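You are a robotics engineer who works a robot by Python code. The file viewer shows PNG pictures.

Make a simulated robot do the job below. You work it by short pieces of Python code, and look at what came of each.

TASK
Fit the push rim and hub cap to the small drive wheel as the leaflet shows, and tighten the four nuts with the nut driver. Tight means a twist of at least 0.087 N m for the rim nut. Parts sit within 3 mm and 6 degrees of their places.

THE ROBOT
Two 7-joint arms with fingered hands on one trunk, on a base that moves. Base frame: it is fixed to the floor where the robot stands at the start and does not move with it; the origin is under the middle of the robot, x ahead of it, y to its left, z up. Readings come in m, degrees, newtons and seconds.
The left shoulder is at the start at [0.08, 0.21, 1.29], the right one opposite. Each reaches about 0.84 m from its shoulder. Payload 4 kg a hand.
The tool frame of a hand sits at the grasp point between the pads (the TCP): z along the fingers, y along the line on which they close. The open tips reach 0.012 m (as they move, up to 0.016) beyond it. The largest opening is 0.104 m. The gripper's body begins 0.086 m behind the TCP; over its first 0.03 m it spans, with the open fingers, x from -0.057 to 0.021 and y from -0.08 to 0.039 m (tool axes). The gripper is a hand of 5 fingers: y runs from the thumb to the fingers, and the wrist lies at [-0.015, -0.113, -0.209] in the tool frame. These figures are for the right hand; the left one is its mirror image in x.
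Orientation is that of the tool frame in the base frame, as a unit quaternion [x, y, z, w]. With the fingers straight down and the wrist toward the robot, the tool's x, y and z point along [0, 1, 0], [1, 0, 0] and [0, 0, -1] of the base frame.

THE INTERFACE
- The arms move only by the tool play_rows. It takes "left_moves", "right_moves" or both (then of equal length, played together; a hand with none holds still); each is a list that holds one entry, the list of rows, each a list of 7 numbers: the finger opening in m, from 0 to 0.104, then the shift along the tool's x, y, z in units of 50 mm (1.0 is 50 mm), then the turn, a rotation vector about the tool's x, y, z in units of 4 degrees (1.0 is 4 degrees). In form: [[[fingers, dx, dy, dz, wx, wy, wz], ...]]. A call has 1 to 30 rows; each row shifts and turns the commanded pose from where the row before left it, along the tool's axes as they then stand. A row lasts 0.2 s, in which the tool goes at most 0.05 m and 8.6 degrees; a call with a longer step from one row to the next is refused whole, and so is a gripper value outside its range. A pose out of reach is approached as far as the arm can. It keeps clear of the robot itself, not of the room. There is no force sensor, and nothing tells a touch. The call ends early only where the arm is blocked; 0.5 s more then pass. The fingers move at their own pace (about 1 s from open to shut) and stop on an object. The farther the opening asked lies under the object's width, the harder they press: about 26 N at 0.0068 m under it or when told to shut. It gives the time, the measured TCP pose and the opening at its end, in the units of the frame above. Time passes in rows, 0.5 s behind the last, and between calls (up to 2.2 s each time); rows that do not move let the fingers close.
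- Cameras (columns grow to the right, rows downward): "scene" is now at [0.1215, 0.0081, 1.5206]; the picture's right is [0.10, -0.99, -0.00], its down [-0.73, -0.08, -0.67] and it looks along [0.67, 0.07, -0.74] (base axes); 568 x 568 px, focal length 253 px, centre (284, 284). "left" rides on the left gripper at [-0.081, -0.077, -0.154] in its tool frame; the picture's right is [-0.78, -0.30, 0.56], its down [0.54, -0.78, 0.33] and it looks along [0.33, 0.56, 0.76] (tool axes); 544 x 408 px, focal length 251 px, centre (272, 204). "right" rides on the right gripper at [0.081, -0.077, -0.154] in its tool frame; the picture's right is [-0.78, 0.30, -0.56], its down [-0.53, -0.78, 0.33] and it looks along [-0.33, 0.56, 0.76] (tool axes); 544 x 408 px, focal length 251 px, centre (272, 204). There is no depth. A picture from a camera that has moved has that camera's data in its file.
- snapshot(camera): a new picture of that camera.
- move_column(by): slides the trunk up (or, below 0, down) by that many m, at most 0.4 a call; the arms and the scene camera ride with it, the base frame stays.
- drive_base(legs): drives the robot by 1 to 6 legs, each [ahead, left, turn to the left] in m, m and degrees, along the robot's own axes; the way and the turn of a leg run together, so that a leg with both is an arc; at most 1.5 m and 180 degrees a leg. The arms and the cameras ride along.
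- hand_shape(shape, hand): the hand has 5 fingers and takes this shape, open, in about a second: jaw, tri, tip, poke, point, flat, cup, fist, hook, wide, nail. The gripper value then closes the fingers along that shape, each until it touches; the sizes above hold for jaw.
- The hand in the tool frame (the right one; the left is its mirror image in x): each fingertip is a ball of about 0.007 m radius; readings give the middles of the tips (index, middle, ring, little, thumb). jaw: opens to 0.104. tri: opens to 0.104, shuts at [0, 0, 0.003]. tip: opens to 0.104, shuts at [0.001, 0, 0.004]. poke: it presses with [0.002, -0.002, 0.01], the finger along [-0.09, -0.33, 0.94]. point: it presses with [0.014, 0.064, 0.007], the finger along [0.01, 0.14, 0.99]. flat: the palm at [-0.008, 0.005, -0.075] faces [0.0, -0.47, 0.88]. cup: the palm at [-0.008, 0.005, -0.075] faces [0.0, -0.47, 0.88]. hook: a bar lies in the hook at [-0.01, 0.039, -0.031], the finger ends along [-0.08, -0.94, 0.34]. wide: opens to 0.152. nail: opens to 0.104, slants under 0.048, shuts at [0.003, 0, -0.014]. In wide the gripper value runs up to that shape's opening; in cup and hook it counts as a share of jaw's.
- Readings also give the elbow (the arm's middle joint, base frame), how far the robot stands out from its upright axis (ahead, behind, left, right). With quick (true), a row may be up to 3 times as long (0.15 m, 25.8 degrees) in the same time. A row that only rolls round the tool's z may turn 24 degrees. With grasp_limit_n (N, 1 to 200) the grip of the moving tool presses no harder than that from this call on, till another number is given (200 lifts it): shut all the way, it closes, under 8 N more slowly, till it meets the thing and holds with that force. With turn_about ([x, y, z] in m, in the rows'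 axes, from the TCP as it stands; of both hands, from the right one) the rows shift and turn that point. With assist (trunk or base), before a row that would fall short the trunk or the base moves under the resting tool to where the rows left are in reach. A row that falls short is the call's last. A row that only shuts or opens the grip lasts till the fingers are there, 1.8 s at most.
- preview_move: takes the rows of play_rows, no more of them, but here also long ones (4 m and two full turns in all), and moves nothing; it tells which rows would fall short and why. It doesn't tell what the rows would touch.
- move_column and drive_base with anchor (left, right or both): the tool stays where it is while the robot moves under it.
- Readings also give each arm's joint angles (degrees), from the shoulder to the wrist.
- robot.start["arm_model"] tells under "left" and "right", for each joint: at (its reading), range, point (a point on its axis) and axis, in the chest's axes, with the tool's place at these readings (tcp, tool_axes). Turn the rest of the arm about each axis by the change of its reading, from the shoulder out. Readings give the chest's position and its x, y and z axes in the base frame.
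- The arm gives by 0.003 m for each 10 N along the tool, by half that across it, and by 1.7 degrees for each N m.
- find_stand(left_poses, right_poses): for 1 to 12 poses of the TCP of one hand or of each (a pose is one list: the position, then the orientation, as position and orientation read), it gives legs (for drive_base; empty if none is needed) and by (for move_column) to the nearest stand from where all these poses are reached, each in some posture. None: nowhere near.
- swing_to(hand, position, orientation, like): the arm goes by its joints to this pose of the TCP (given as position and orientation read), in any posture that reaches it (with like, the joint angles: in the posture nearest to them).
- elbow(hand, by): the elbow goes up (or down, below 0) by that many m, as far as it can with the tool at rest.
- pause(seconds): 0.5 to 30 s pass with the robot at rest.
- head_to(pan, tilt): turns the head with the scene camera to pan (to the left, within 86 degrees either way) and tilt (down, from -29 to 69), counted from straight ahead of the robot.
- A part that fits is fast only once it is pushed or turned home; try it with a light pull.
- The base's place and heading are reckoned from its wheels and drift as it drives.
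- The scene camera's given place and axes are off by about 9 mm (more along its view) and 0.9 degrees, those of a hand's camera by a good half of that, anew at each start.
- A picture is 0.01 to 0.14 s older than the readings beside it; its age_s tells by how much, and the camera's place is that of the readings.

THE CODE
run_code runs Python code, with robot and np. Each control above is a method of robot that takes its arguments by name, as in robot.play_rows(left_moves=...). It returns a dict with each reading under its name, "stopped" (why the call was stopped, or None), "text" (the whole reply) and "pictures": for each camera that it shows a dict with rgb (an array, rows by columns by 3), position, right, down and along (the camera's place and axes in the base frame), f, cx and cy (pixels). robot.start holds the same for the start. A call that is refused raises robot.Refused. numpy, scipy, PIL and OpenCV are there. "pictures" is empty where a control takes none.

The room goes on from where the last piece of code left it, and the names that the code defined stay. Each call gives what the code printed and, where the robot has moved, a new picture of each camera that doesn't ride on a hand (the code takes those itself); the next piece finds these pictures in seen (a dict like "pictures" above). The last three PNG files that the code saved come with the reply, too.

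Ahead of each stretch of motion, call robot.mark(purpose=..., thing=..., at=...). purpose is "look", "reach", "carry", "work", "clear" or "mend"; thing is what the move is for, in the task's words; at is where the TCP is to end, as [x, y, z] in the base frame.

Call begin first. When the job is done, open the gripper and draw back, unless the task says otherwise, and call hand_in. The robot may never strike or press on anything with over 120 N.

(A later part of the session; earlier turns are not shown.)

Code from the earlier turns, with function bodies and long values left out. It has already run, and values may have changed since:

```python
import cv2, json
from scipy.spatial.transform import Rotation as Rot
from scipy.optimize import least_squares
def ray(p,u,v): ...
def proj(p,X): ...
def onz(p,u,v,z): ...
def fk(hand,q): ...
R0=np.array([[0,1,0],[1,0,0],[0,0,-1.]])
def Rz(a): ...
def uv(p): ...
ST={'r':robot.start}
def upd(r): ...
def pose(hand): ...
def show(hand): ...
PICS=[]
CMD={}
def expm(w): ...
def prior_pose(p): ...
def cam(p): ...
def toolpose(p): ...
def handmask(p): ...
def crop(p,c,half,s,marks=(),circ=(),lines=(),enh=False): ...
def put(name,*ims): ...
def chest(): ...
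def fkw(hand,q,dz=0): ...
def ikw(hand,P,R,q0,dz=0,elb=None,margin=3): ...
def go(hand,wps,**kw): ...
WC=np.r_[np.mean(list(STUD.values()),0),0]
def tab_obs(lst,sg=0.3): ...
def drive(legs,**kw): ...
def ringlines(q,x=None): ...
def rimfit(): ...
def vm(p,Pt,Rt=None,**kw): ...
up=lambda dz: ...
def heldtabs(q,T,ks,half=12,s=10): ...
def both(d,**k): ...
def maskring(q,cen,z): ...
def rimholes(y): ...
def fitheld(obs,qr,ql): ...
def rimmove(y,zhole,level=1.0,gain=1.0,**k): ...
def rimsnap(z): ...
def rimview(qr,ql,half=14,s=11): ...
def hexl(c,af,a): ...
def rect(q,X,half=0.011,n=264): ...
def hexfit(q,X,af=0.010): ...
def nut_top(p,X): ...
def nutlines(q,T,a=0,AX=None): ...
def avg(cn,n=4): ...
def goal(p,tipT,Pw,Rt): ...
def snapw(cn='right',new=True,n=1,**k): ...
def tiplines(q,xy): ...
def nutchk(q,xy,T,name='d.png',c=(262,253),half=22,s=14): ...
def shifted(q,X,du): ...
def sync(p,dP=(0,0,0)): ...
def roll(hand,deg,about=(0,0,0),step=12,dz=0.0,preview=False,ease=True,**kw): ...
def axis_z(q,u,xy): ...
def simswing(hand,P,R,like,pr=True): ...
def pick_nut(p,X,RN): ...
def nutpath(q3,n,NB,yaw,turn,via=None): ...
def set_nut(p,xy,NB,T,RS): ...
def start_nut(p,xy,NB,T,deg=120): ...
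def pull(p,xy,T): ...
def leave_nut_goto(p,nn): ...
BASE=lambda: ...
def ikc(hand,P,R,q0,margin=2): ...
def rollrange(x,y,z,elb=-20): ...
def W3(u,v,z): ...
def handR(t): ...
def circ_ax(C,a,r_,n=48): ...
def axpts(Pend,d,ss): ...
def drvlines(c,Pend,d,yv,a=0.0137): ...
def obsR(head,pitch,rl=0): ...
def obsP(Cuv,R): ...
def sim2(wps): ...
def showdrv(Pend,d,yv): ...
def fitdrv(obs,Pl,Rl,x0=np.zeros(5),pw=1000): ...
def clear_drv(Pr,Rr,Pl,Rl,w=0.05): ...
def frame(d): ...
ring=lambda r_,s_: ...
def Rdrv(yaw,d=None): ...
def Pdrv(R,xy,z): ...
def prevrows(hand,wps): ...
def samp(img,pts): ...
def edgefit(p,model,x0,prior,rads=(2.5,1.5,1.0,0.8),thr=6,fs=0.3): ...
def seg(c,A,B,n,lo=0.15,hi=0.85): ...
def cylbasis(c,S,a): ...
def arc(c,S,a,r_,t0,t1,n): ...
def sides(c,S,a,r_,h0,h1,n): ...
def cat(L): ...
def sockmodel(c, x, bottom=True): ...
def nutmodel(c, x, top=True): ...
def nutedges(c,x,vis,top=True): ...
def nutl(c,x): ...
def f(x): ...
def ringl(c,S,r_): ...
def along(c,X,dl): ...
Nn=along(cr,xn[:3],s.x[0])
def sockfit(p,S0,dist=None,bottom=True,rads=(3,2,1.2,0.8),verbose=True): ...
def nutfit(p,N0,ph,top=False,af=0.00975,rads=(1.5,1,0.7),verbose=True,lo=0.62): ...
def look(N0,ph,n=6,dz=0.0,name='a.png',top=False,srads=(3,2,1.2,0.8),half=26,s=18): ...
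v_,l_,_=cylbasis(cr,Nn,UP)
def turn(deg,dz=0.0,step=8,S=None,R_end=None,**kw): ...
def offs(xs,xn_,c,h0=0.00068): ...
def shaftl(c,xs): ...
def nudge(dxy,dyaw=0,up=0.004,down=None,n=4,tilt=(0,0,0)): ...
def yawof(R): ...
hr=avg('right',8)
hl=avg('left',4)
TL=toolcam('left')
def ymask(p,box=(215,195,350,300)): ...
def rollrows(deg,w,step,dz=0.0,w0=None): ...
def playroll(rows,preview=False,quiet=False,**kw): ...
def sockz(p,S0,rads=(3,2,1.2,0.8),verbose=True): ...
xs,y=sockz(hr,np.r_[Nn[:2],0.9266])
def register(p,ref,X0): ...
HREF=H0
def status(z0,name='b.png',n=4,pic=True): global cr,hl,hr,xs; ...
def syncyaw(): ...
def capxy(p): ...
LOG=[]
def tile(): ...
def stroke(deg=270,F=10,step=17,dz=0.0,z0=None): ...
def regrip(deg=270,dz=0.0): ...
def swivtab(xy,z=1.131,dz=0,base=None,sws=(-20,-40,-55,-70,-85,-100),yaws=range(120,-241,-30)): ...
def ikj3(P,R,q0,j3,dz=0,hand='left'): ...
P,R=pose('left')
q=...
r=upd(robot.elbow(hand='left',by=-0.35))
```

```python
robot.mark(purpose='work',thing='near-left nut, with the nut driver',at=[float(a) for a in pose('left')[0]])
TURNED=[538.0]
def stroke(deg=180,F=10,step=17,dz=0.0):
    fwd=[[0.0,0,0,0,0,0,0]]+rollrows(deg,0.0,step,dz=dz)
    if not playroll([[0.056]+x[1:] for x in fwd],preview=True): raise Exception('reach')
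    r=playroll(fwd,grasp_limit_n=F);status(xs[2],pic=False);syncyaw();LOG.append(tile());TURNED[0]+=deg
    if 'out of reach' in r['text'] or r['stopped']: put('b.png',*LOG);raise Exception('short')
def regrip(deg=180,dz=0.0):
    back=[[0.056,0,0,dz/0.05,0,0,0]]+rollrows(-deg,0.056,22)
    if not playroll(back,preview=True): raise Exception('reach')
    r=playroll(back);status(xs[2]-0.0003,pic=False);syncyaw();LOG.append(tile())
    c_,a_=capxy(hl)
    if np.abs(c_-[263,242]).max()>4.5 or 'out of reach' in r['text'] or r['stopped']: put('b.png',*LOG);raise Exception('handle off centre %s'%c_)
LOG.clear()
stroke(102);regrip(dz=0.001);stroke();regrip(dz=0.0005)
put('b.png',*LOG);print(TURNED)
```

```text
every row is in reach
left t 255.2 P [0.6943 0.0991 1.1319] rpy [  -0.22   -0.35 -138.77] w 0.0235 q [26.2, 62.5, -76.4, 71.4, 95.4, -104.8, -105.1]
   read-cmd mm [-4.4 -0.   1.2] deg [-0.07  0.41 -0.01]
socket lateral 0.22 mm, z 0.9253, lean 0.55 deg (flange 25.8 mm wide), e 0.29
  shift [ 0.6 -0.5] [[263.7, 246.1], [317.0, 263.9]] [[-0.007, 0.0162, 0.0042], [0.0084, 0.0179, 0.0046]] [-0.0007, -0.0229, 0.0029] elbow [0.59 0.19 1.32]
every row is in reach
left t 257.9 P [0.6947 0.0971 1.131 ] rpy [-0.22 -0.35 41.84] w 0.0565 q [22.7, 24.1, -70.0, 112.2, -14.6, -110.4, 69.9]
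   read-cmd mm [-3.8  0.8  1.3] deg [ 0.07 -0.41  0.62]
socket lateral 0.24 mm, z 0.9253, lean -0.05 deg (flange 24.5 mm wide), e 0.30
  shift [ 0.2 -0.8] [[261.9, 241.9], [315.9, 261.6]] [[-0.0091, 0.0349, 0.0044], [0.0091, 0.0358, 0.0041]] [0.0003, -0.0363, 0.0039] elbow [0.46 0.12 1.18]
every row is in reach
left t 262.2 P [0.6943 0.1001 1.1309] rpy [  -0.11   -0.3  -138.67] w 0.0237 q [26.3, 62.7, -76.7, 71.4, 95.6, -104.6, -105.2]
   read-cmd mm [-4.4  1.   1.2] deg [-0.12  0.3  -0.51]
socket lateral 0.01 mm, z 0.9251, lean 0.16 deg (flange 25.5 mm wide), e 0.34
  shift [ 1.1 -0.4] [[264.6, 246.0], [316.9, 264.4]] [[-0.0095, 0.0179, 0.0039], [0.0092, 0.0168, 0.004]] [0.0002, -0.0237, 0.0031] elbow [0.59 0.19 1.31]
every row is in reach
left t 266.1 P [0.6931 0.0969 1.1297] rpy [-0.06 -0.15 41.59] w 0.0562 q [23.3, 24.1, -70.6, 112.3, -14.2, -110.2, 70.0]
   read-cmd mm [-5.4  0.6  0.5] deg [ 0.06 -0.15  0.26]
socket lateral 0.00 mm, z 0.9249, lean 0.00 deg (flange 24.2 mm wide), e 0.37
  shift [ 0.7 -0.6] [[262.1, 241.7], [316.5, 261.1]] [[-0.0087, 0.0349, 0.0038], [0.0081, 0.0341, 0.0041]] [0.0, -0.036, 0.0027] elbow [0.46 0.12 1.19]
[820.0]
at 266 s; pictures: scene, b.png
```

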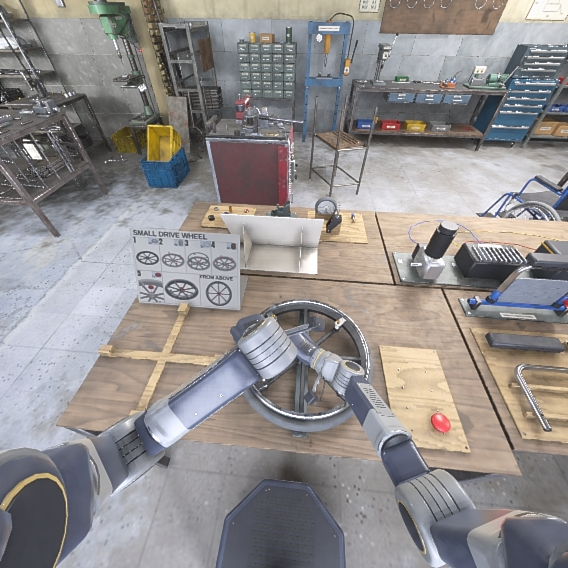

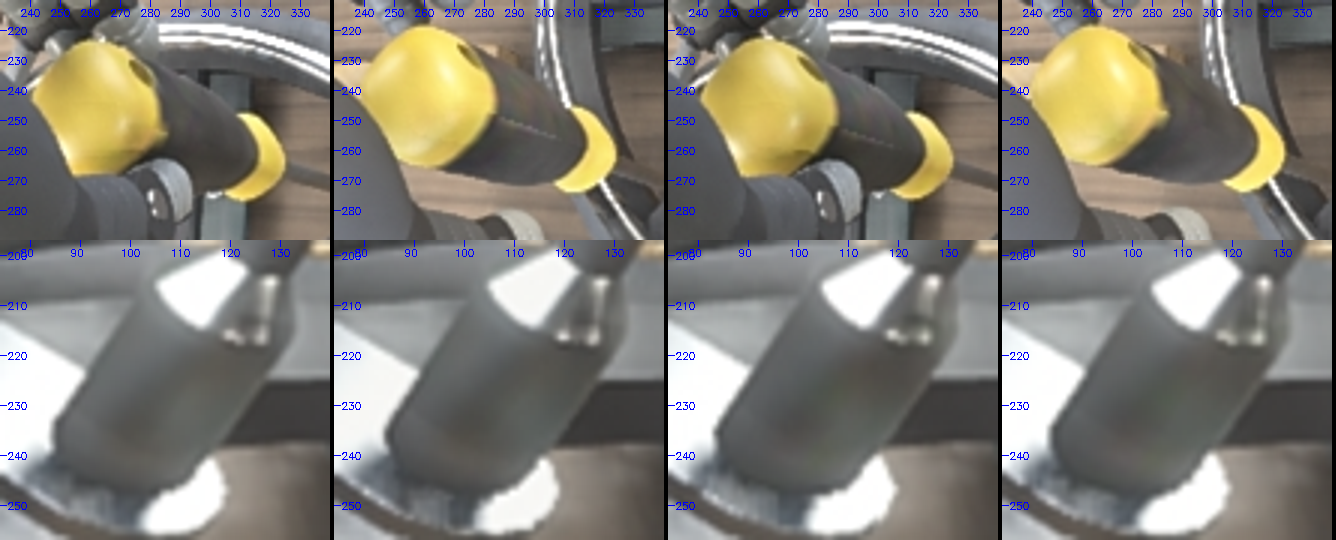

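```python
def twist(p,verbose=False):
    """angle of the hanging hole round the handle's axis, in the left tool frame"""
    m,s_=ymask(p);k,lab,st,ce=cv2.connectedComponentsWithStats(m);i=1+st[1:,4].argmax()
    pts=np.argwhere(lab==i)[:,::-1].astype(np.int32);hull=np.zeros_like(m);cv2.fillConvexPoly(hull,cv2.convexHull(pts),1)
    g=p['rgb'][...,:2].astype(np.float32).mean(-1);gm=np.where(hull>0,g,0).astype(np.float32)
    bh=cv2.morphologyEx(gm,cv2.MORPH_CLOSE,cv2.getStructuringElement(cv2.MORPH_ELLIPSE,(9,9)))-gm
    bh=bh/(cv2.morphologyEx(gm,cv2.MORPH_CLOSE,cv2.getStructuringElement(cv2.MORPH_ELLIPSE,(9,9)))+20)*(cv2.erode(hull,np.ones((2,2),np.uint8))>0)
    b=cv2.GaussianBlur(bh,(0,0),1.5);y_,x_=np.unravel_index(b.argmax(),b.shape)
    w=np.clip(bh-0.12,0,None);yy,xx=np.mgrid[:w.shape[0],:w.shape[1]];w=w*((xx-x_)**2+(yy-y_)**2<64)
    h=np.array([(w*xx).sum(),(w*yy).sum()])/w.sum()+.5
    fl=[j for j in range(1,k) if j!=i and st[j,4]>60];fc=ce[max(fl,key=lambda j:st[j,4])]+.5
    cc=np.argwhere(hull)[:,::-1].mean(0)+.5
    def onzT(u,z): o,d=ray(TL,*u);return o+d*(z-o[2])/d[2]
    Hh=onzT(h,-0.011);Cc=onzT(cc,-0.016);a=np.degrees(np.arctan2((Hh-Cc)[1],-(Hh-Cc)[0]))
    if verbose: print(p['state']['t'],'hole',np.round(h,1),'cap',np.round(cc,1),np.round(Cc[:2]*1000,1),'angle %.1f'%a,'r %.1f'%(np.linalg.norm((Hh-Cc)[:2])*1e3),'dark %.2f'%b.max(),'w',p['state']['left_width'])
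    return a
done=set()
for q_ in PICS:
    t_=q_['state'].get('t')
    if q_['cam']=='left' and t_ and t_>225 and t_ not in done: done.add(t_);twist(q_,True)
```

```text
225.7 hole [271. 232.] cap [260.5 243.2] [-0.2 -1.1] angle 35.0 r 10.6 dark 0.22 w 0.0212
227.4 hole [278.4 230. ] cap [267.1 244.2] [-5.1 -4.6] angle 37.2 r 12.7 dark 0.14 w 0.0356
231.9 hole [270.2 257.1] cap [263.4 240.7] [-3.1 -0.6] angle -98.4 r 11.8 dark 0.20 w 0.055
238.9 hole [275.  262.7] cap [266. 246.] [-3.7 -5.4] angle -90.4 r 12.4 dark 0.05 w 0.0218
244.2 hole [276.5 230.3] cap [262.6 242.2] [-2.1 -1.2] angle 22.9 r 12.6 dark 0.10 w 0.0571
247.6 hole [278.8 235.4] cap [263.9 245. ] [-2.4 -3.8] angle 14.0 r 11.9 dark 0.09 w 0.0223
251.8 hole [277.8 233.8] cap [262.  243.9] [-1.1 -2.1] angle 12.5 r 12.8 dark 0.12 w 0.0556
255.2 hole [276.1 233.4] cap [263.5 246. ] [-1.8 -4.3] angle 29.4 r 12.2 dark 0.11 w 0.0235
257.9 hole [272.9 226.8] cap [261.8 242.1] [-1.5 -0.8] angle 40.2 r 13.6 dark 0.13 w 0.0565
262.2 hole [274.8 230.7] cap [264.2 246. ] [-2.4 -4.6] angle 41.6 r 13.2 dark 0.12 w 0.0237
266.1 hole [274.4 227.2] cap [262.3 241.6] [-2.  -0.7] angle 34.6 r 13.3 dark 0.12 w 0.0562
at 266 s; pictures: none, as the robot has not moved
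```

```python
def cycles(n,F=10,dz=0.0,lim=28):
    for i in range(n):
        a0=twist(hl);stroke(F=F);a1=twist(hl);print('## turned',TURNED[0],'twist %.0f -> %.0f'%(a0,a1))
        if abs((a1-a0+90)%180-90)>lim: print('LAG');return True
        regrip(dz=dz)
    return False
LOG.clear();cycles(6)
put('b.png',*LOG[:6]);put('c.png',*LOG[6:]) if len(LOG)>6 else None
```

```text
every row is in reach
left t 270.4 P [0.6944 0.0998 1.1299] rpy [   0.1     0.05 -138.52] w 0.0246 q [26.6, 63.1, -77.6, 71.7, 96.2, -103.8, -105.0]
   read-cmd mm [-4.3  0.7  0.7] deg [-0.05 -0.1  -0.1 ]
socket lateral -0.14 mm, z 0.9248, lean 0.22 deg (flange 25.2 mm wide), e 0.30
  shift [ 1.5 -0.7] [[263.9, 246.1], [317.2, 263.4]] [[-0.0086, 0.0172, 0.004], [0.0086, 0.0174, 0.0036]] [0.0005, -0.0239, 0.003] elbow [0.59 0.2  1.32]
## turned 1000.0 twist 38 -> 37
every row is in reach
left t 274.3 P [0.6944 0.0974 1.1286] rpy [-0.1  -0.05 41.69] w 0.0562 q [23.5, 24.1, -70.7, 112.3, -14.1, -110.1, 70.1]
   read-cmd mm [-4.1  1.1 -0.6] deg [-0.05 -0.1   0.21]
socket lateral -0.12 mm, z 0.9246, lean -0.11 deg (flange 24.2 mm wide), e 0.37
  shift [ 1.1 -1. ] [[261.8, 241.4], [315.6, 261.2]] [[-0.0086, 0.0345, 0.0034], [0.0087, 0.0342, 0.0043]] [-0.0004, -0.0361, 0.0038] elbow [0.46 0.12 1.18]
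every row is in reach
left t 279.0 P [0.6941 0.1007 1.1301] rpy [   0.09   -0.21 -138.77] w 0.0259 q [26.6, 62.9, -77.5, 71.7, 96.0, -103.9, -105.2]
   read-cmd mm [-4.6  1.6  0.9] deg [-0.21  0.09 -0.47]
socket lateral -0.10 mm, z 0.9247, lean 0.33 deg (flange 24.2 mm wide), e 0.36
  shift [ 1.5 -0.8] [[262.8, 245.2], [315.8, 263.8]] [[-0.0076, 0.018, 0.0036], [0.0092, 0.018, 0.0032]] [0.0011, -0.0231, 0.0028] elbow [0.59 0.19 1.32]
## turned 1180.0 twist 41 -> 41
every row is in reach
left t 282.9 P [0.6937 0.0967 1.1299] rpy [-0.12 -0.3  41.74] w 0.0552 q [23.7, 24.5, -71.2, 112.3, -13.8, -110.2, 70.5]
   read-cmd mm [-4.8  0.4  0.7] deg [ 0.11 -0.3   0.51]
socket lateral -0.14 mm, z 0.9244, lean -0.05 deg (flange 24.5 mm wide), e 0.38
  shift [ 1.5 -1.1] [[261.1, 241.6], [315.8, 261.3]] [[-0.0082, 0.0342, 0.0046], [0.0085, 0.0358, 0.0039]] [0.0005, -0.0367, 0.0038] elbow [0.46 0.12 1.18]
every row is in reach
left t 287.4 P [0.6949 0.1004 1.1294] rpy [  -0.1    -0.05 -139.03] w 0.0245 q [26.3, 63.5, -78.2, 71.5, 96.6, -103.7, -105.3]
   read-cmd mm [-3.8  1.3  0.2] deg [ 0.05  0.1  -0.77]
socket lateral -0.15 mm, z 0.9247, lean 0.16 deg (flange 24.5 mm wide), e 0.40
  shift [ 1.5 -0.9] [[263.7, 244.7], [316.8, 263.2]] [[-0.0093, 0.0182, 0.004], [0.0089, 0.0183, 0.0041]] [-0.0003, -0.0227, 0.003] elbow [0.59 0.2  1.32]
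## turned 1360.0 twist 41 -> 40
every row is in reach
left t 291.3 P [0.6949 0.0973 1.1306] rpy [ 0.    0.   41.69] w 0.0563 q [23.8, 25.5, -71.8, 112.2, -12.8, -110.8, 71.2]
   read-cmd mm [-3.6  1.   1.4] deg [0.   0.   0.72]
socket lateral -0.17 mm, z 0.9243, lean -0.11 deg (flange 24.2 mm wide), e 0.29
  shift [ 1.4 -1.2] [[261.9, 242.2], [315.9, 261.4]] [[-0.0086, 0.0351, 0.0035], [0.0093, 0.0346, 0.0027]] [0.0004, -0.0362, 0.0034] elbow [0.47 0.13 1.19]
every row is in reach
left t 295.6 P [0.6938 0.0996 1.1288] rpy [  -0.11   -0.3  -138.77] w 0.0262 q [26.7, 63.7, -78.6, 71.7, 97.1, -103.3, -105.2]
   read-cmd mm [-4.9  0.5 -0.4] deg [-0.12  0.3  -0.47]
socket lateral -0.12 mm, z 0.9242, lean -0.11 deg (flange 24.2 mm wide), e 0.30
  shift [ 1.8 -1.1] [[262.7, 243.2], [315.6, 263.5]] [[-0.0085, 0.0195, 0.0035], [0.0095, 0.0197, 0.0042]] [0.0004, -0.0213, 0.0034] elbow [0.59 0.19 1.32]
## turned 1540.0 twist 41 -> 42
every row is in reach
left t 299.4 P [0.6946 0.0971 1.1302] rpy [ 0.2  -0.16 41.59] w 0.0555 q [23.9, 25.7, -72.2, 112.1, -12.7, -110.7, 71.4]
   read-cmd mm [-3.9  0.8  1. ] deg [0.26 0.01 0.36]
socket lateral -0.13 mm, z 0.9242, lean 0.00 deg (flange 23.8 mm wide), e 0.32
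  shift [ 1.7 -1.2] [[261.9, 242.2], [316.4, 261.6]] [[-0.0085, 0.035, 0.0043], [0.0083, 0.0352, 0.0039]] [0.0007, -0.0368, 0.0029] elbow [0.47 0.12 1.18]
every row is in reach
left t 303.7 P [0.6953 0.1    1.1294] rpy [   0.09   -0.21 -138.41] w 0.0273 q [26.9, 64.4, -79.5, 71.5, 98.1, -102.3, -105.3]
   read-cmd mm [-3.4  0.9  0.2] deg [-0.21  0.09  0.  ]
socket lateral -0.01 mm, z 0.9243, lean -0.27 deg (flange 23.0 mm wide), e 0.35
  shift [ 1.1 -1.3] [[264.0, 240.6], [318.4, 260.7]] [[-0.0094, 0.0196, 0.0046], [0.0106, 0.0188, 0.0036]] [-0.0024, -0.0205, 0.0014] elbow [0.59 0.19 1.32]
code161:11: RuntimeWarning: invalid value encountered in divide
  h=np.array([(w*xx).sum(),(w*yy).sum()])/w.sum()+.5
## turned 1720.0 twist 39 -> nan
every row is in reach
left t 307.5 P [0.6944 0.0972 1.1308] rpy [-0.2   0.16 41.23] w 0.0556 q [24.7, 26.2, -72.9, 112.3, -11.5, -110.6, 71.7]
   read-cmd mm [-4.1  0.9  1.6] deg [-0.26 -0.01 -0.36]
socket lateral 0.04 mm, z 0.9243, lean -0.11 deg (flange 22.8 mm wide), e 0.34
  shift [ 0.7 -1. ] [[262.3, 242.6], [316.7, 260.7]] [[-0.0083, 0.0358, 0.0037], [0.0089, 0.0348, 0.0025]] [-0.0003, -0.0363, 0.0023] elbow [0.47 0.13 1.18]
every row is in reach
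left t 311.8 P [0.6924 0.1019 1.1292] rpy [   0.2    -0.16 -138.67] w 0.0075 q [27.1, 64.8, -80.2, 71.7, 98.6, -102.2, -105.5]
   read-cmd mm [-6.3  2.8 -0. ] deg [-0.26 -0.01  0.1 ]
socket lateral -0.16 mm, z 0.9248, lean 5.03 deg (flange 23.2 mm wide), e 0.34
  shift [2.1 0.6] [[311.4, 272.8], [262.2, 283.7]] [[-0.0085, 0.0061, 0.0035], [0.0092, 0.0078, 0.002]] [-0.0062, -0.0035, -0.0003] elbow [0.59 0.2  1.33]
Traceback (most recent call last):
  File "code162", line 8, in <module>
    LOG.clear();cycles(6)
                ~~~~~~^^^
  File "code162", line 4, in cycles
    a0=twist(hl);stroke(F=F);a1=twist(hl);print('## turned',TURNED[0],'twist %.0f -> %.0f'%(a0,a1))
                                ~~~~~^^^^
  File "code161", line 12, in twist
    fl=[j for j in range(1,k) if j!=i and st[j,4]>60];fc=ce[max(fl,key=lambda j:st[j,4])]+.5
                                                            ~~~^^^^^^^^^^^^^^^^^^^^^^^^^
ValueError: max() iterable argument is empty
at 312 s; pictures: scene
```

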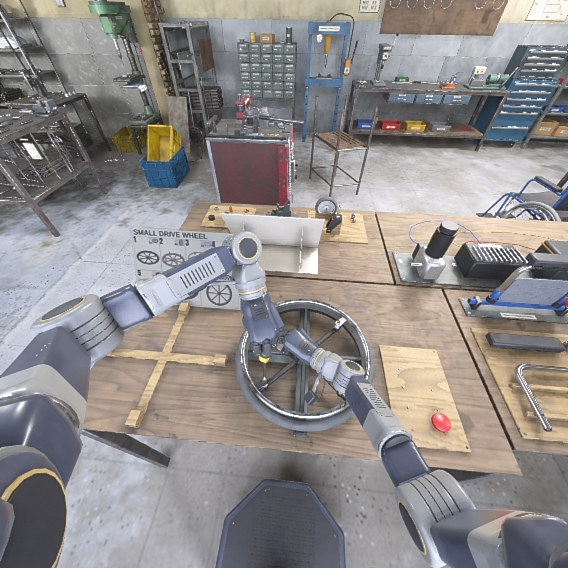

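```python
put('c.png',*LOG[6:])
hl=avg('left',3);hs=avg('scene',3)
put('a.png',crop(hl,(290,260),(100,80),5),crop(hs,(265,355),(45,55),7))
put('b.png',crop(hr,(160,160),(130,150),3),crop(hr,(105,228),(36,36),11))
print(ST['r']['left_fingertips'])
```

```text
[[-0.0085, 0.0061, 0.0035], [0.0092, 0.0078, 0.002], [0.0256, -0.0049, -0.0664], [0.0371, -0.0052, -0.0712], [-0.0062, -0.0035, -0.0003]]
at 312 s; pictures: c.png, a.png, b.png
```

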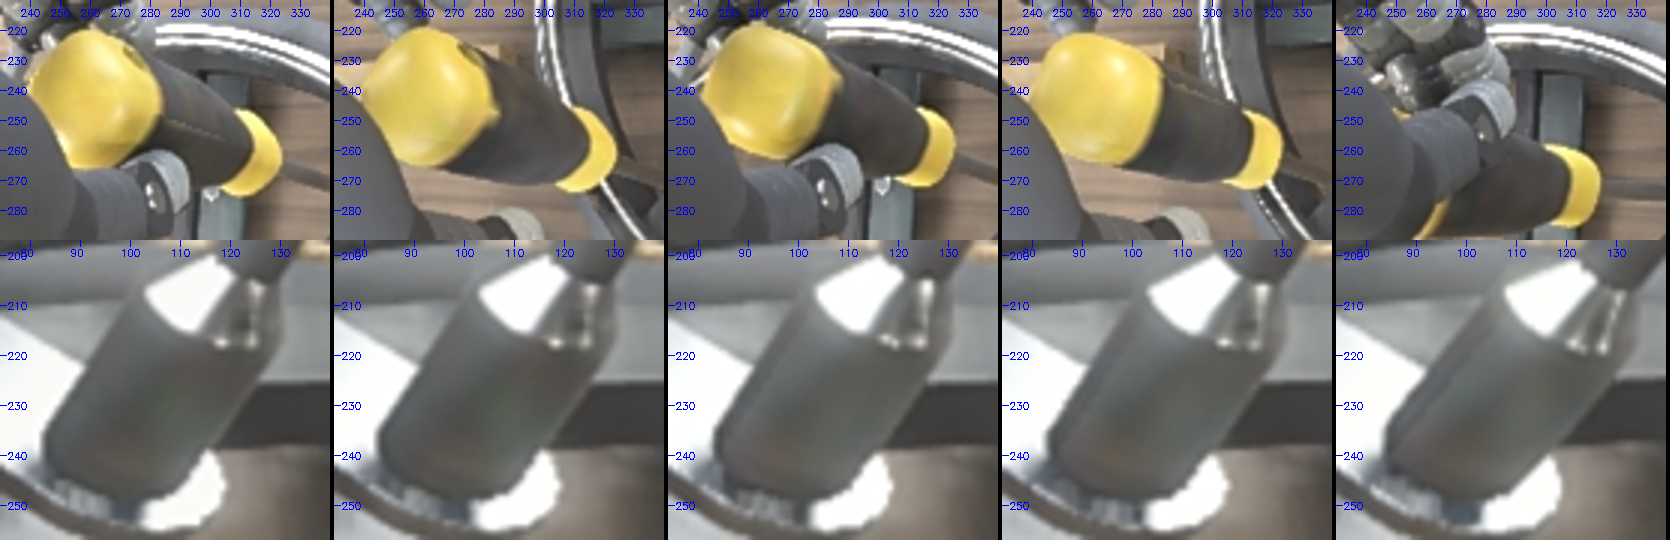

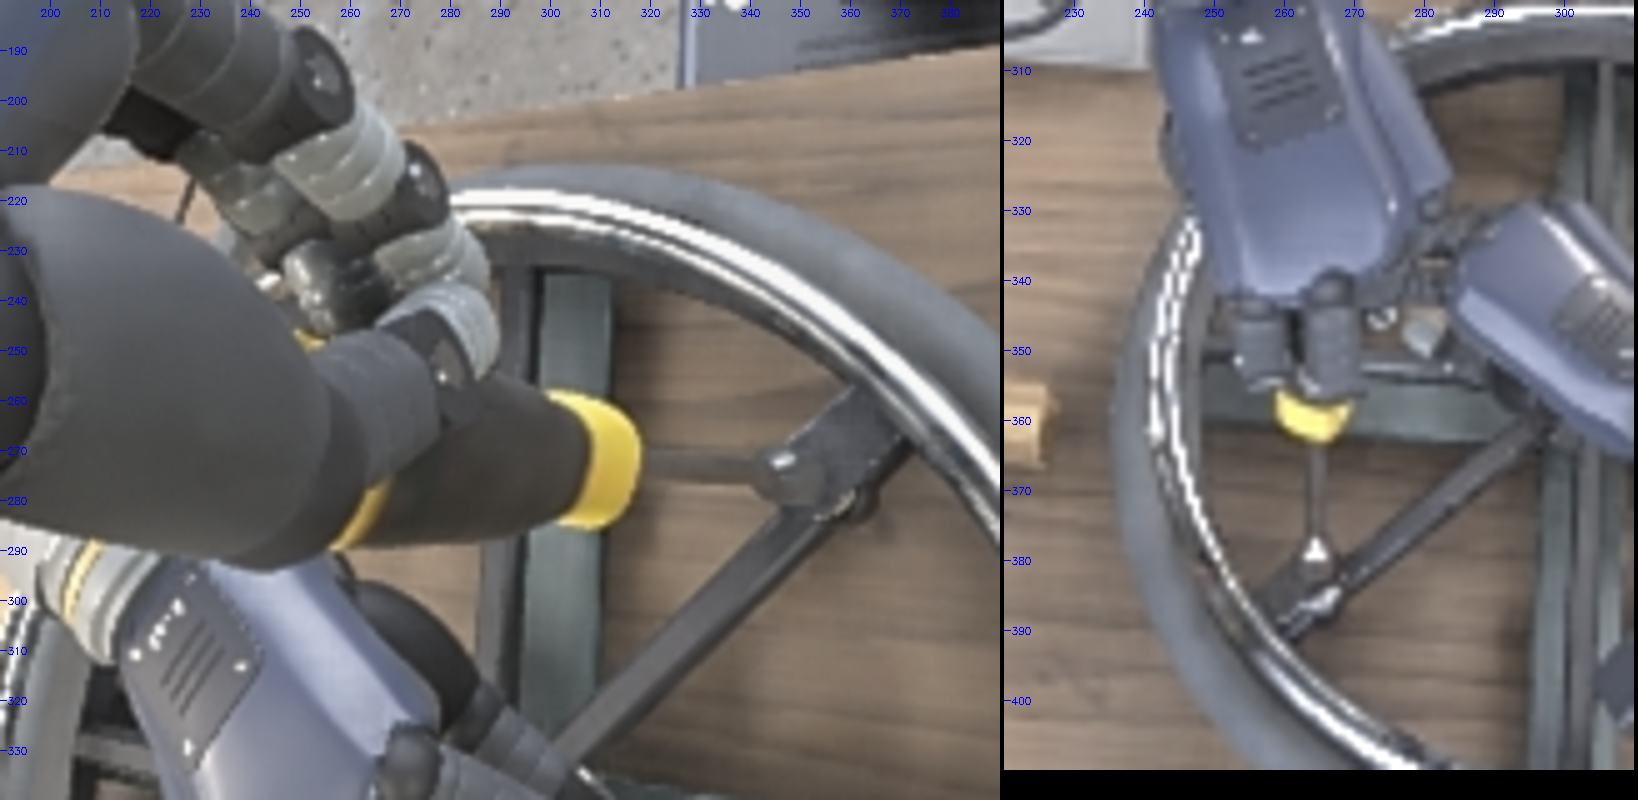

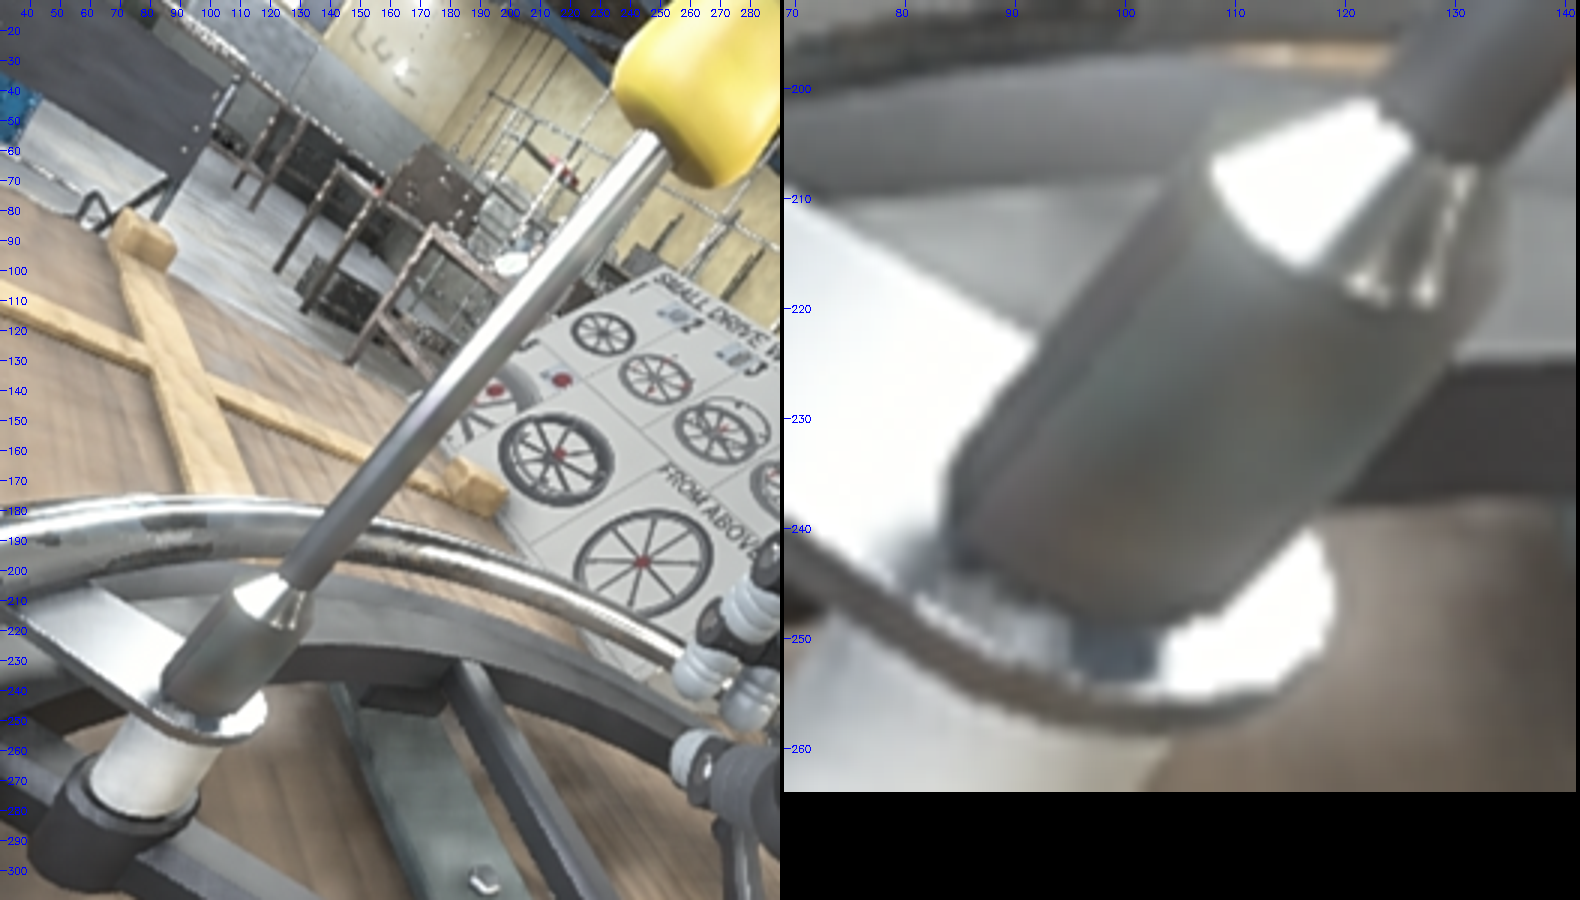

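```python
hl=avg('left',4);Pl,Rl_=toolpose(dict(hl,est=prior_pose(hl)));cl=cam(hl);cs=cam(hs)
def flange_c(p,box):
    m,s_=ymask(p,box);k,lab,st,ce=cv2.connectedComponentsWithStats(m);i=1+st[1:,4].argmax();return ce[i]+.5,st[i]
ref=[q_ for q_ in PICS if q_['cam']=='left' and q_['state'].get('t')==295.6][-1]
f0,_=flange_c(ref,(296,235,340,295));f1,_=flange_c(hl,(296,235,340,295));print(f0,f1)
def onzT(u,z): o,d=ray(TL,*u);return o+d*(z-o[2])/d[2]
dF=onzT(f1,0.068)-onzT(f0,0.068);print('flange shift in tool',dF,'lean deg',np.degrees(dF[:2]/0.136),'along l',np.degrees((Rl_@dF)@l_/0.136))
a_=np.r_[dF[:2]/0.136,-1];a_/=np.linalg.norm(a_);S_=np.array([0.001,0.0,0.205]);Pe_=S_+a_*0.2305;print('handle end',Pe_,'at tips',S_+a_*0.2)
put('a.png',crop(hl,(280,260),(80,60),7,lines=drvlines(TL,Pe_,-a_,np.array([0,1.,0]),0.0143),circ=[(proj(TL,np.array(X_)),0.007*251/0.19) for X_ in ST['r']['left_fingertips']]))
```

```text
[315.639  263.5441] [311.4525 272.8356]
flange shift in tool [ 0.0078 -0.006   0.    ] lean deg [ 3.2765 -2.5408] along l 4.140092965371048
handle end [ 0.0141 -0.0102 -0.0249] at tips [ 0.0124 -0.0088  0.0055]
at 312 s; pictures: a.png
```

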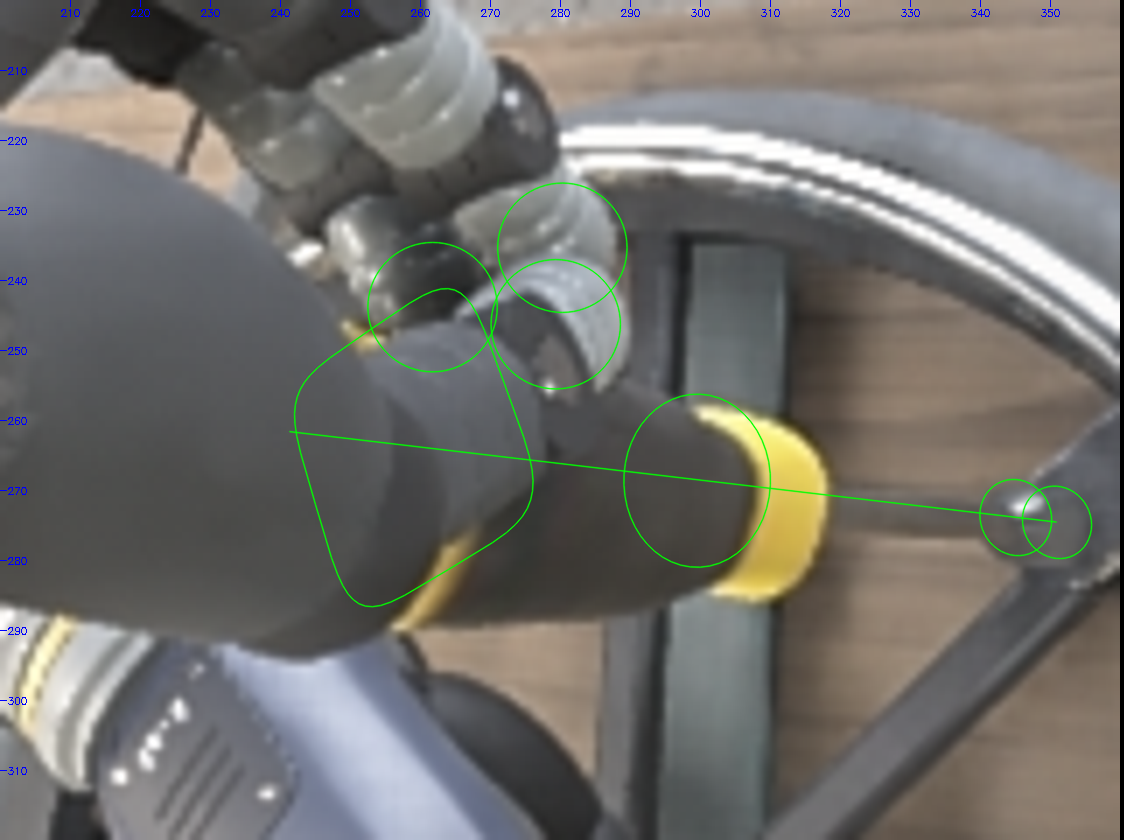

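```python
P,R=CMD['left'];CEN=(P.copy(),R.copy())
robot.mark(purpose='mend',thing='nut driver (slid out of the grip)',at=[float(a) for a in pose('left')[0]])
go('left',[dict(P=P+R@[-0.006,0,0],w=0.012,n=2),dict(w=0.04,n=2),dict(w=0.06,n=1)])
hr=register(avg('right',3),HREF,Nn);hl=avg('left',3);xs,y=sockz(hr,np.r_[Nn[:2],0.9243])
f1,_=flange_c(hl,(296,235,350,295));dF=onzT(f1,0.068)-onzT(f0,0.068);print('flange shift in tool',dF,hr['shift'],ST['r']['left_fingertips'])
put('a.png',crop(hl,(290,260),(80,60),6),crop(hr,(160,150),(130,120),3))
```

```text
left t 314.2 P [0.6912 0.1056 1.1295] rpy [  -0.15    0.06 -138.77] w 0.0589 q [28.0, 64.5, -80.1, 72.7, 98.0, -102.6, -105.3]
   read-cmd mm [-3.5  2.   0.3] deg [ 0.15  0.06 -0.1 ]
socket lateral 0.10 mm, z 0.9242, lean -0.16 deg (flange 23.0 mm wide), e 0.37
flange shift in tool [0.0036 0.0018 0.    ] [ 1.1271 -0.7534] [[-0.0087, 0.0371, 0.0039], [0.0091, 0.0361, 0.0039], [0.0248, -0.0071, -0.056], [0.036, -0.008, -0.0622], [-0.0007, -0.0383, 0.0037]]
at 315 s; pictures: scene, a.png
```

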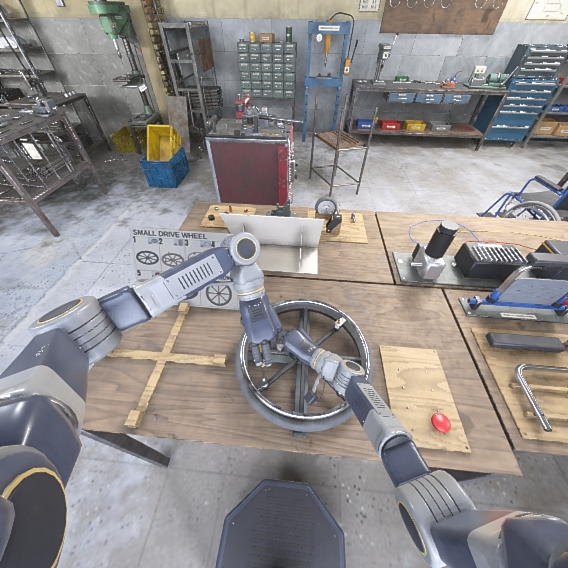

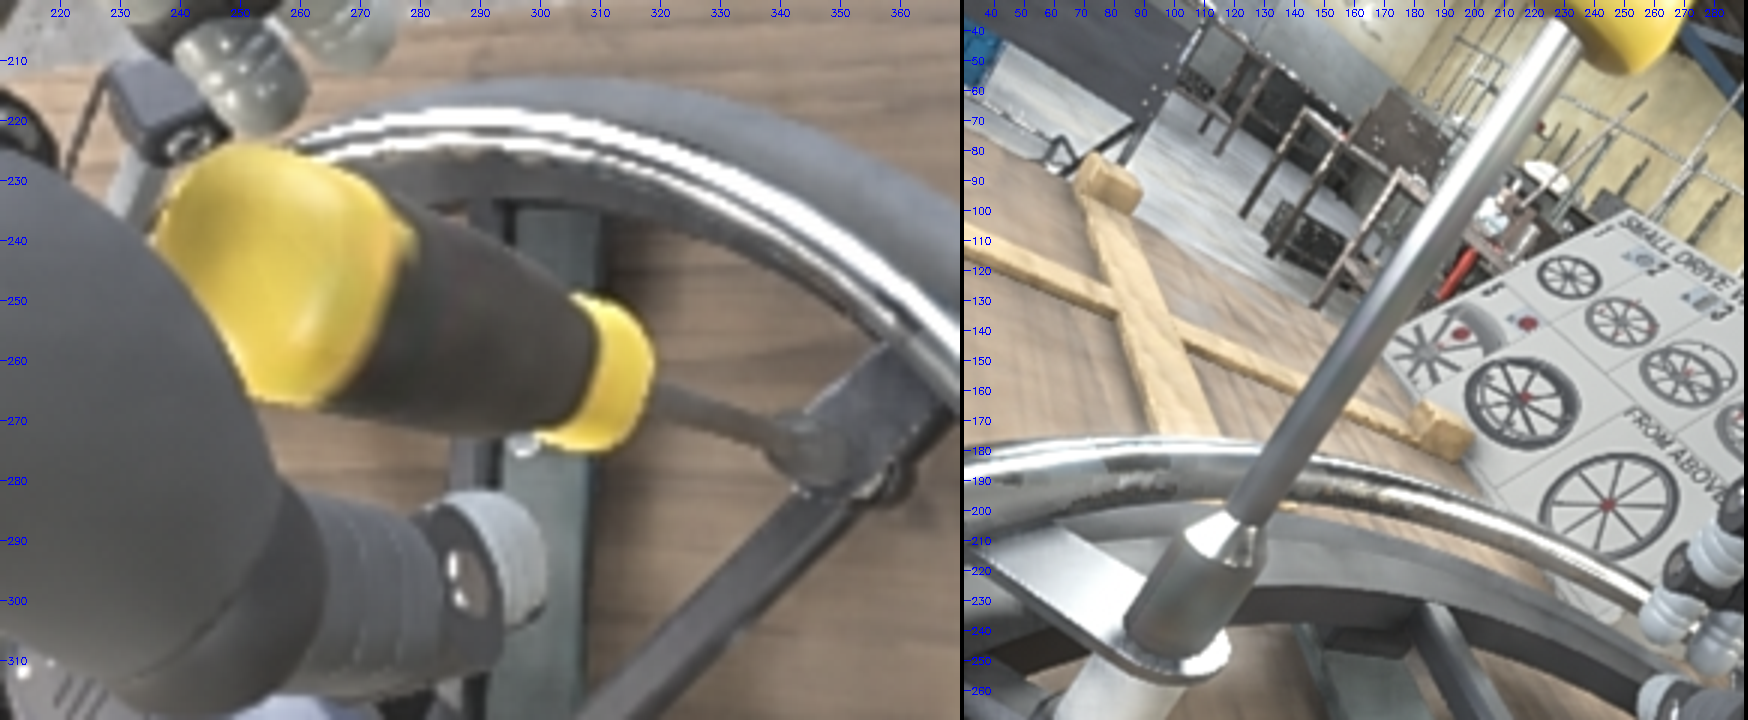

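```python
def bytime(t,cn='left'):
    L=[q_ for q_ in PICS if q_['cam']==cn and q_['state'].get('t')==t];return L[-1]
def relpose(p0,p1,verbose=False):
    """pose change of the camera from p0 to p1, from points on the table top"""
    c=cam(p0);g0,g1=[cv2.cvtColor(q['rgb'],cv2.COLOR_RGB2GRAY) for q in(p0,p1)]
    m=handmask(p0).copy();cv2.circle(m,(275,250),70,0,-1)
    pts=cv2.goodFeaturesToTrack(g0,600,0.003,6,mask=m)[:,0]
    g0f=cv2.createCLAHE(3,(6,6)).apply(g0);g1f=cv2.createCLAHE(3,(6,6)).apply(g1)
    p2,st,er=cv2.calcOpticalFlowPyrLK(g0f,g1f,pts,None,winSize=(17,17),maxLevel=2);X_=[];U_=[]
    for a,b,s_ in zip(pts+.5,p2+.5,st[:,0]):
        if not s_: continue
        o,d=ray(c,*a)
        if d[2]>-0.02: X_.append(o+d*4);U_.append(b);continue
        x=onz(c,*a,0.8525);u=uv(x)
        if u[0]<0.565: x=onz(c,*a,0.0)
        elif np.linalg.norm(onz(c,*a,0.91)[:2]-WC[:2])<0.235: x=onz(c,*a,0.91)
        X_.append(x);U_.append(b)
    X_,U_=np.array(X_),np.array(U_)
    def f(x):
        Q=expm(x[3:]);return (proj(dict(c,position=c['position']+x[:3],right=Q@c['right'],down=Q@c['down'],along=Q@c['along']),X_)-U_).ravel()
    s=least_squares(f,np.zeros(6),loss='cauchy',f_scale=0.2,x_scale=1e-3)
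    return np.round(s.x[:3]*1000,2),np.round(np.degrees(s.x[3:]),3),len(X_),round(float(np.median(abs(s.fun))),2)
p0=bytime(295.6)
for t_ in(262.2,270.4,279.0,287.4,303.7,311.8): print(t_,relpose(p0,bytime(t_)))
```

```text
262.2 (array([1.23, 0.81, 0.39]), array([0.033, 0.053, 0.181]), 600, 0.14)
270.4 (array([-0.02,  0.06,  0.34]), array([-0.019, -0.22 ,  0.213]), 599, 0.11)
279.0 (array([-0.07,  0.41, -0.2 ]), array([ 0.022, -0.073,  0.136]), 600, 0.09)
287.4 (array([ 1.09, -0.51,  0.82]), array([ 0.161, -0.054, -0.19 ]), 600, 0.17)
303.7 (array([ 0.98,  0.3 , -0.53]), array([-0.145, -0.167,  0.478]), 593, 0.12)
311.8 (array([-1.64,  2.72, -0.59]), array([-0.245, -0.174,  0.122]), 600, 0.15)
at 315 s; pictures: none, as the robot has not moved
```

```python
P,R=CMD['left'];sh=R.T@(CEN[0]-P)/0.05
rows=[[0.058,float(sh[0]),float(sh[1]),0,0,0,0]]+rollrows(-135,0.058,22)
playroll(rows);CMD['left']=(CMD['left'][0]+CEN[0]-P,CMD['left'][1]);syncyaw()
status(0.9243)
try: twist(hl,True)
except Exception as e: print(e)
```

```text
left t 317.0 P [0.6922 0.0968 1.1303] rpy [-0.01  0.16 -3.89] w 0.0578 q [57.2, 30.6, -91.0, 119.6, 14.9, -82.7, 29.6]
   read-cmd mm [-1.4 -4.5  1.1] deg [ 0.01  0.16 -0.22]
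socket lateral 0.07 mm, z 0.9242, lean -0.05 deg (flange 23.0 mm wide), e 0.36
  shift [ 0.8 -0.8] [[263.2, 241.9], [316.4, 261.2]] [[-0.0091, 0.036, 0.0042], [0.0093, 0.0358, 0.0042]] [0.0004, -0.0368, 0.0025] elbow [0.43 0.2  1.2 ]
317.0 hole [246.5 231.5] cap [263.3 241.7] [-2.7 -1.2] angle 127.3 r 23.9 dark 0.12 w 0.0578
at 317 s; pictures: scene, b.png
```

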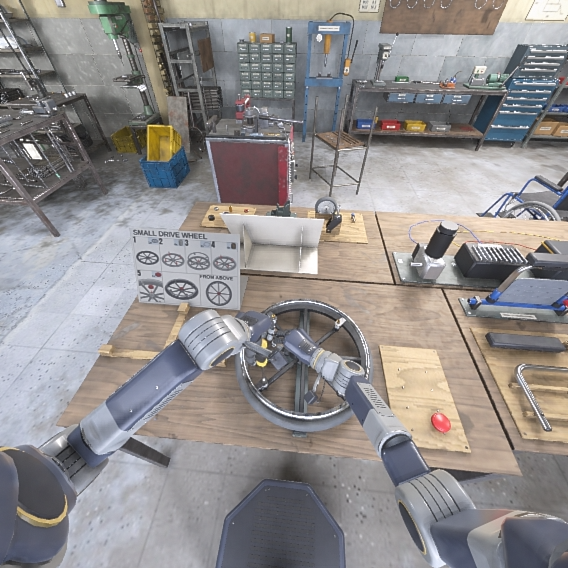

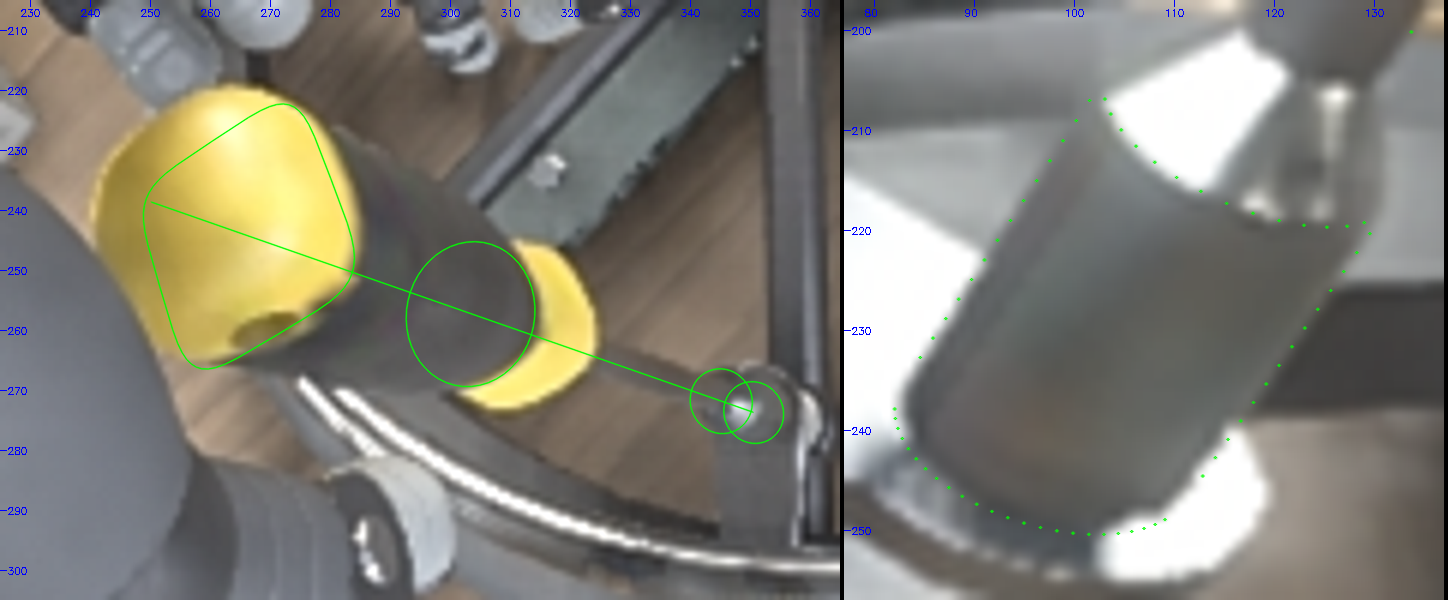

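```python
robot.mark(purpose='work',thing='near-left nut, with the nut driver',at=[float(a) for a in pose('left')[0]])
h_a=avg('left',2)
playroll([[0.0,0,0,0,0,0,0]]+rollrows(14,0.0,4),grasp_limit_n=18)
h_b=avg('left',3);status(0.9243)
def tw2(p0,p1):
    """turn of the left camera about the vertical between two pictures (degrees, clockwise positive)"""
    q=dict(p1);c0,c1=cam(p0),cam(p1)
    # warp p0 to p1's nominal view by the table plane, then measure the rest
    g=np.mgrid[0:408,0:544][::-1].reshape(2,-1).T+.5;d=c1['along']+np.outer((g[:,0]-272)/c1['f'],c1['right'])+np.outer((g[:,1]-204)/c1['f'],c1['down'])
    t=np.where(d[:,2]<-0.02,(0.8525-c1['position'][2])/np.minimum(d[:,2],-0.02),20);u=proj(c0,c1['position']+d*t[:,None]).reshape(408,544,2).astype(np.float32)-.5
    q['rgb']=cv2.remap(p0['rgb'],u[...,0],u[...,1],cv2.INTER_CUBIC);return q,relpose(q,p1)
print(yawof(h_b['R'])-yawof(h_a['R']))
put('a.png',crop(h_a,(285,250),(55,40),6),crop(h_b,(285,250),(55,40),6))
```

```text
left t 320.7 P [0.6923 0.0968 1.1301] rpy [  0.07   0.09 -17.41] w 0.0211 q [60.7, 35.7, -91.5, 118.0, 28.3, -76.1, 16.3]
   read-cmd mm [-5.  -0.3  0.9] deg [0.09 0.07 0.48]
socket lateral 0.12 mm, z 0.9243, lean -0.71 deg (flange 22.0 mm wide), e 0.31
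  shift [ 0.9 -0.7] [[266.4, 242.5], [318.0, 262.6]] [[-0.009, 0.0181, 0.004], [0.008, 0.0161, 0.0038]] [-0.0026, -0.0216, 0.0027] elbow [0.43 0.22 1.22]
-13.517621351785365
at 321 s; pictures: scene, b.png, a.png
```

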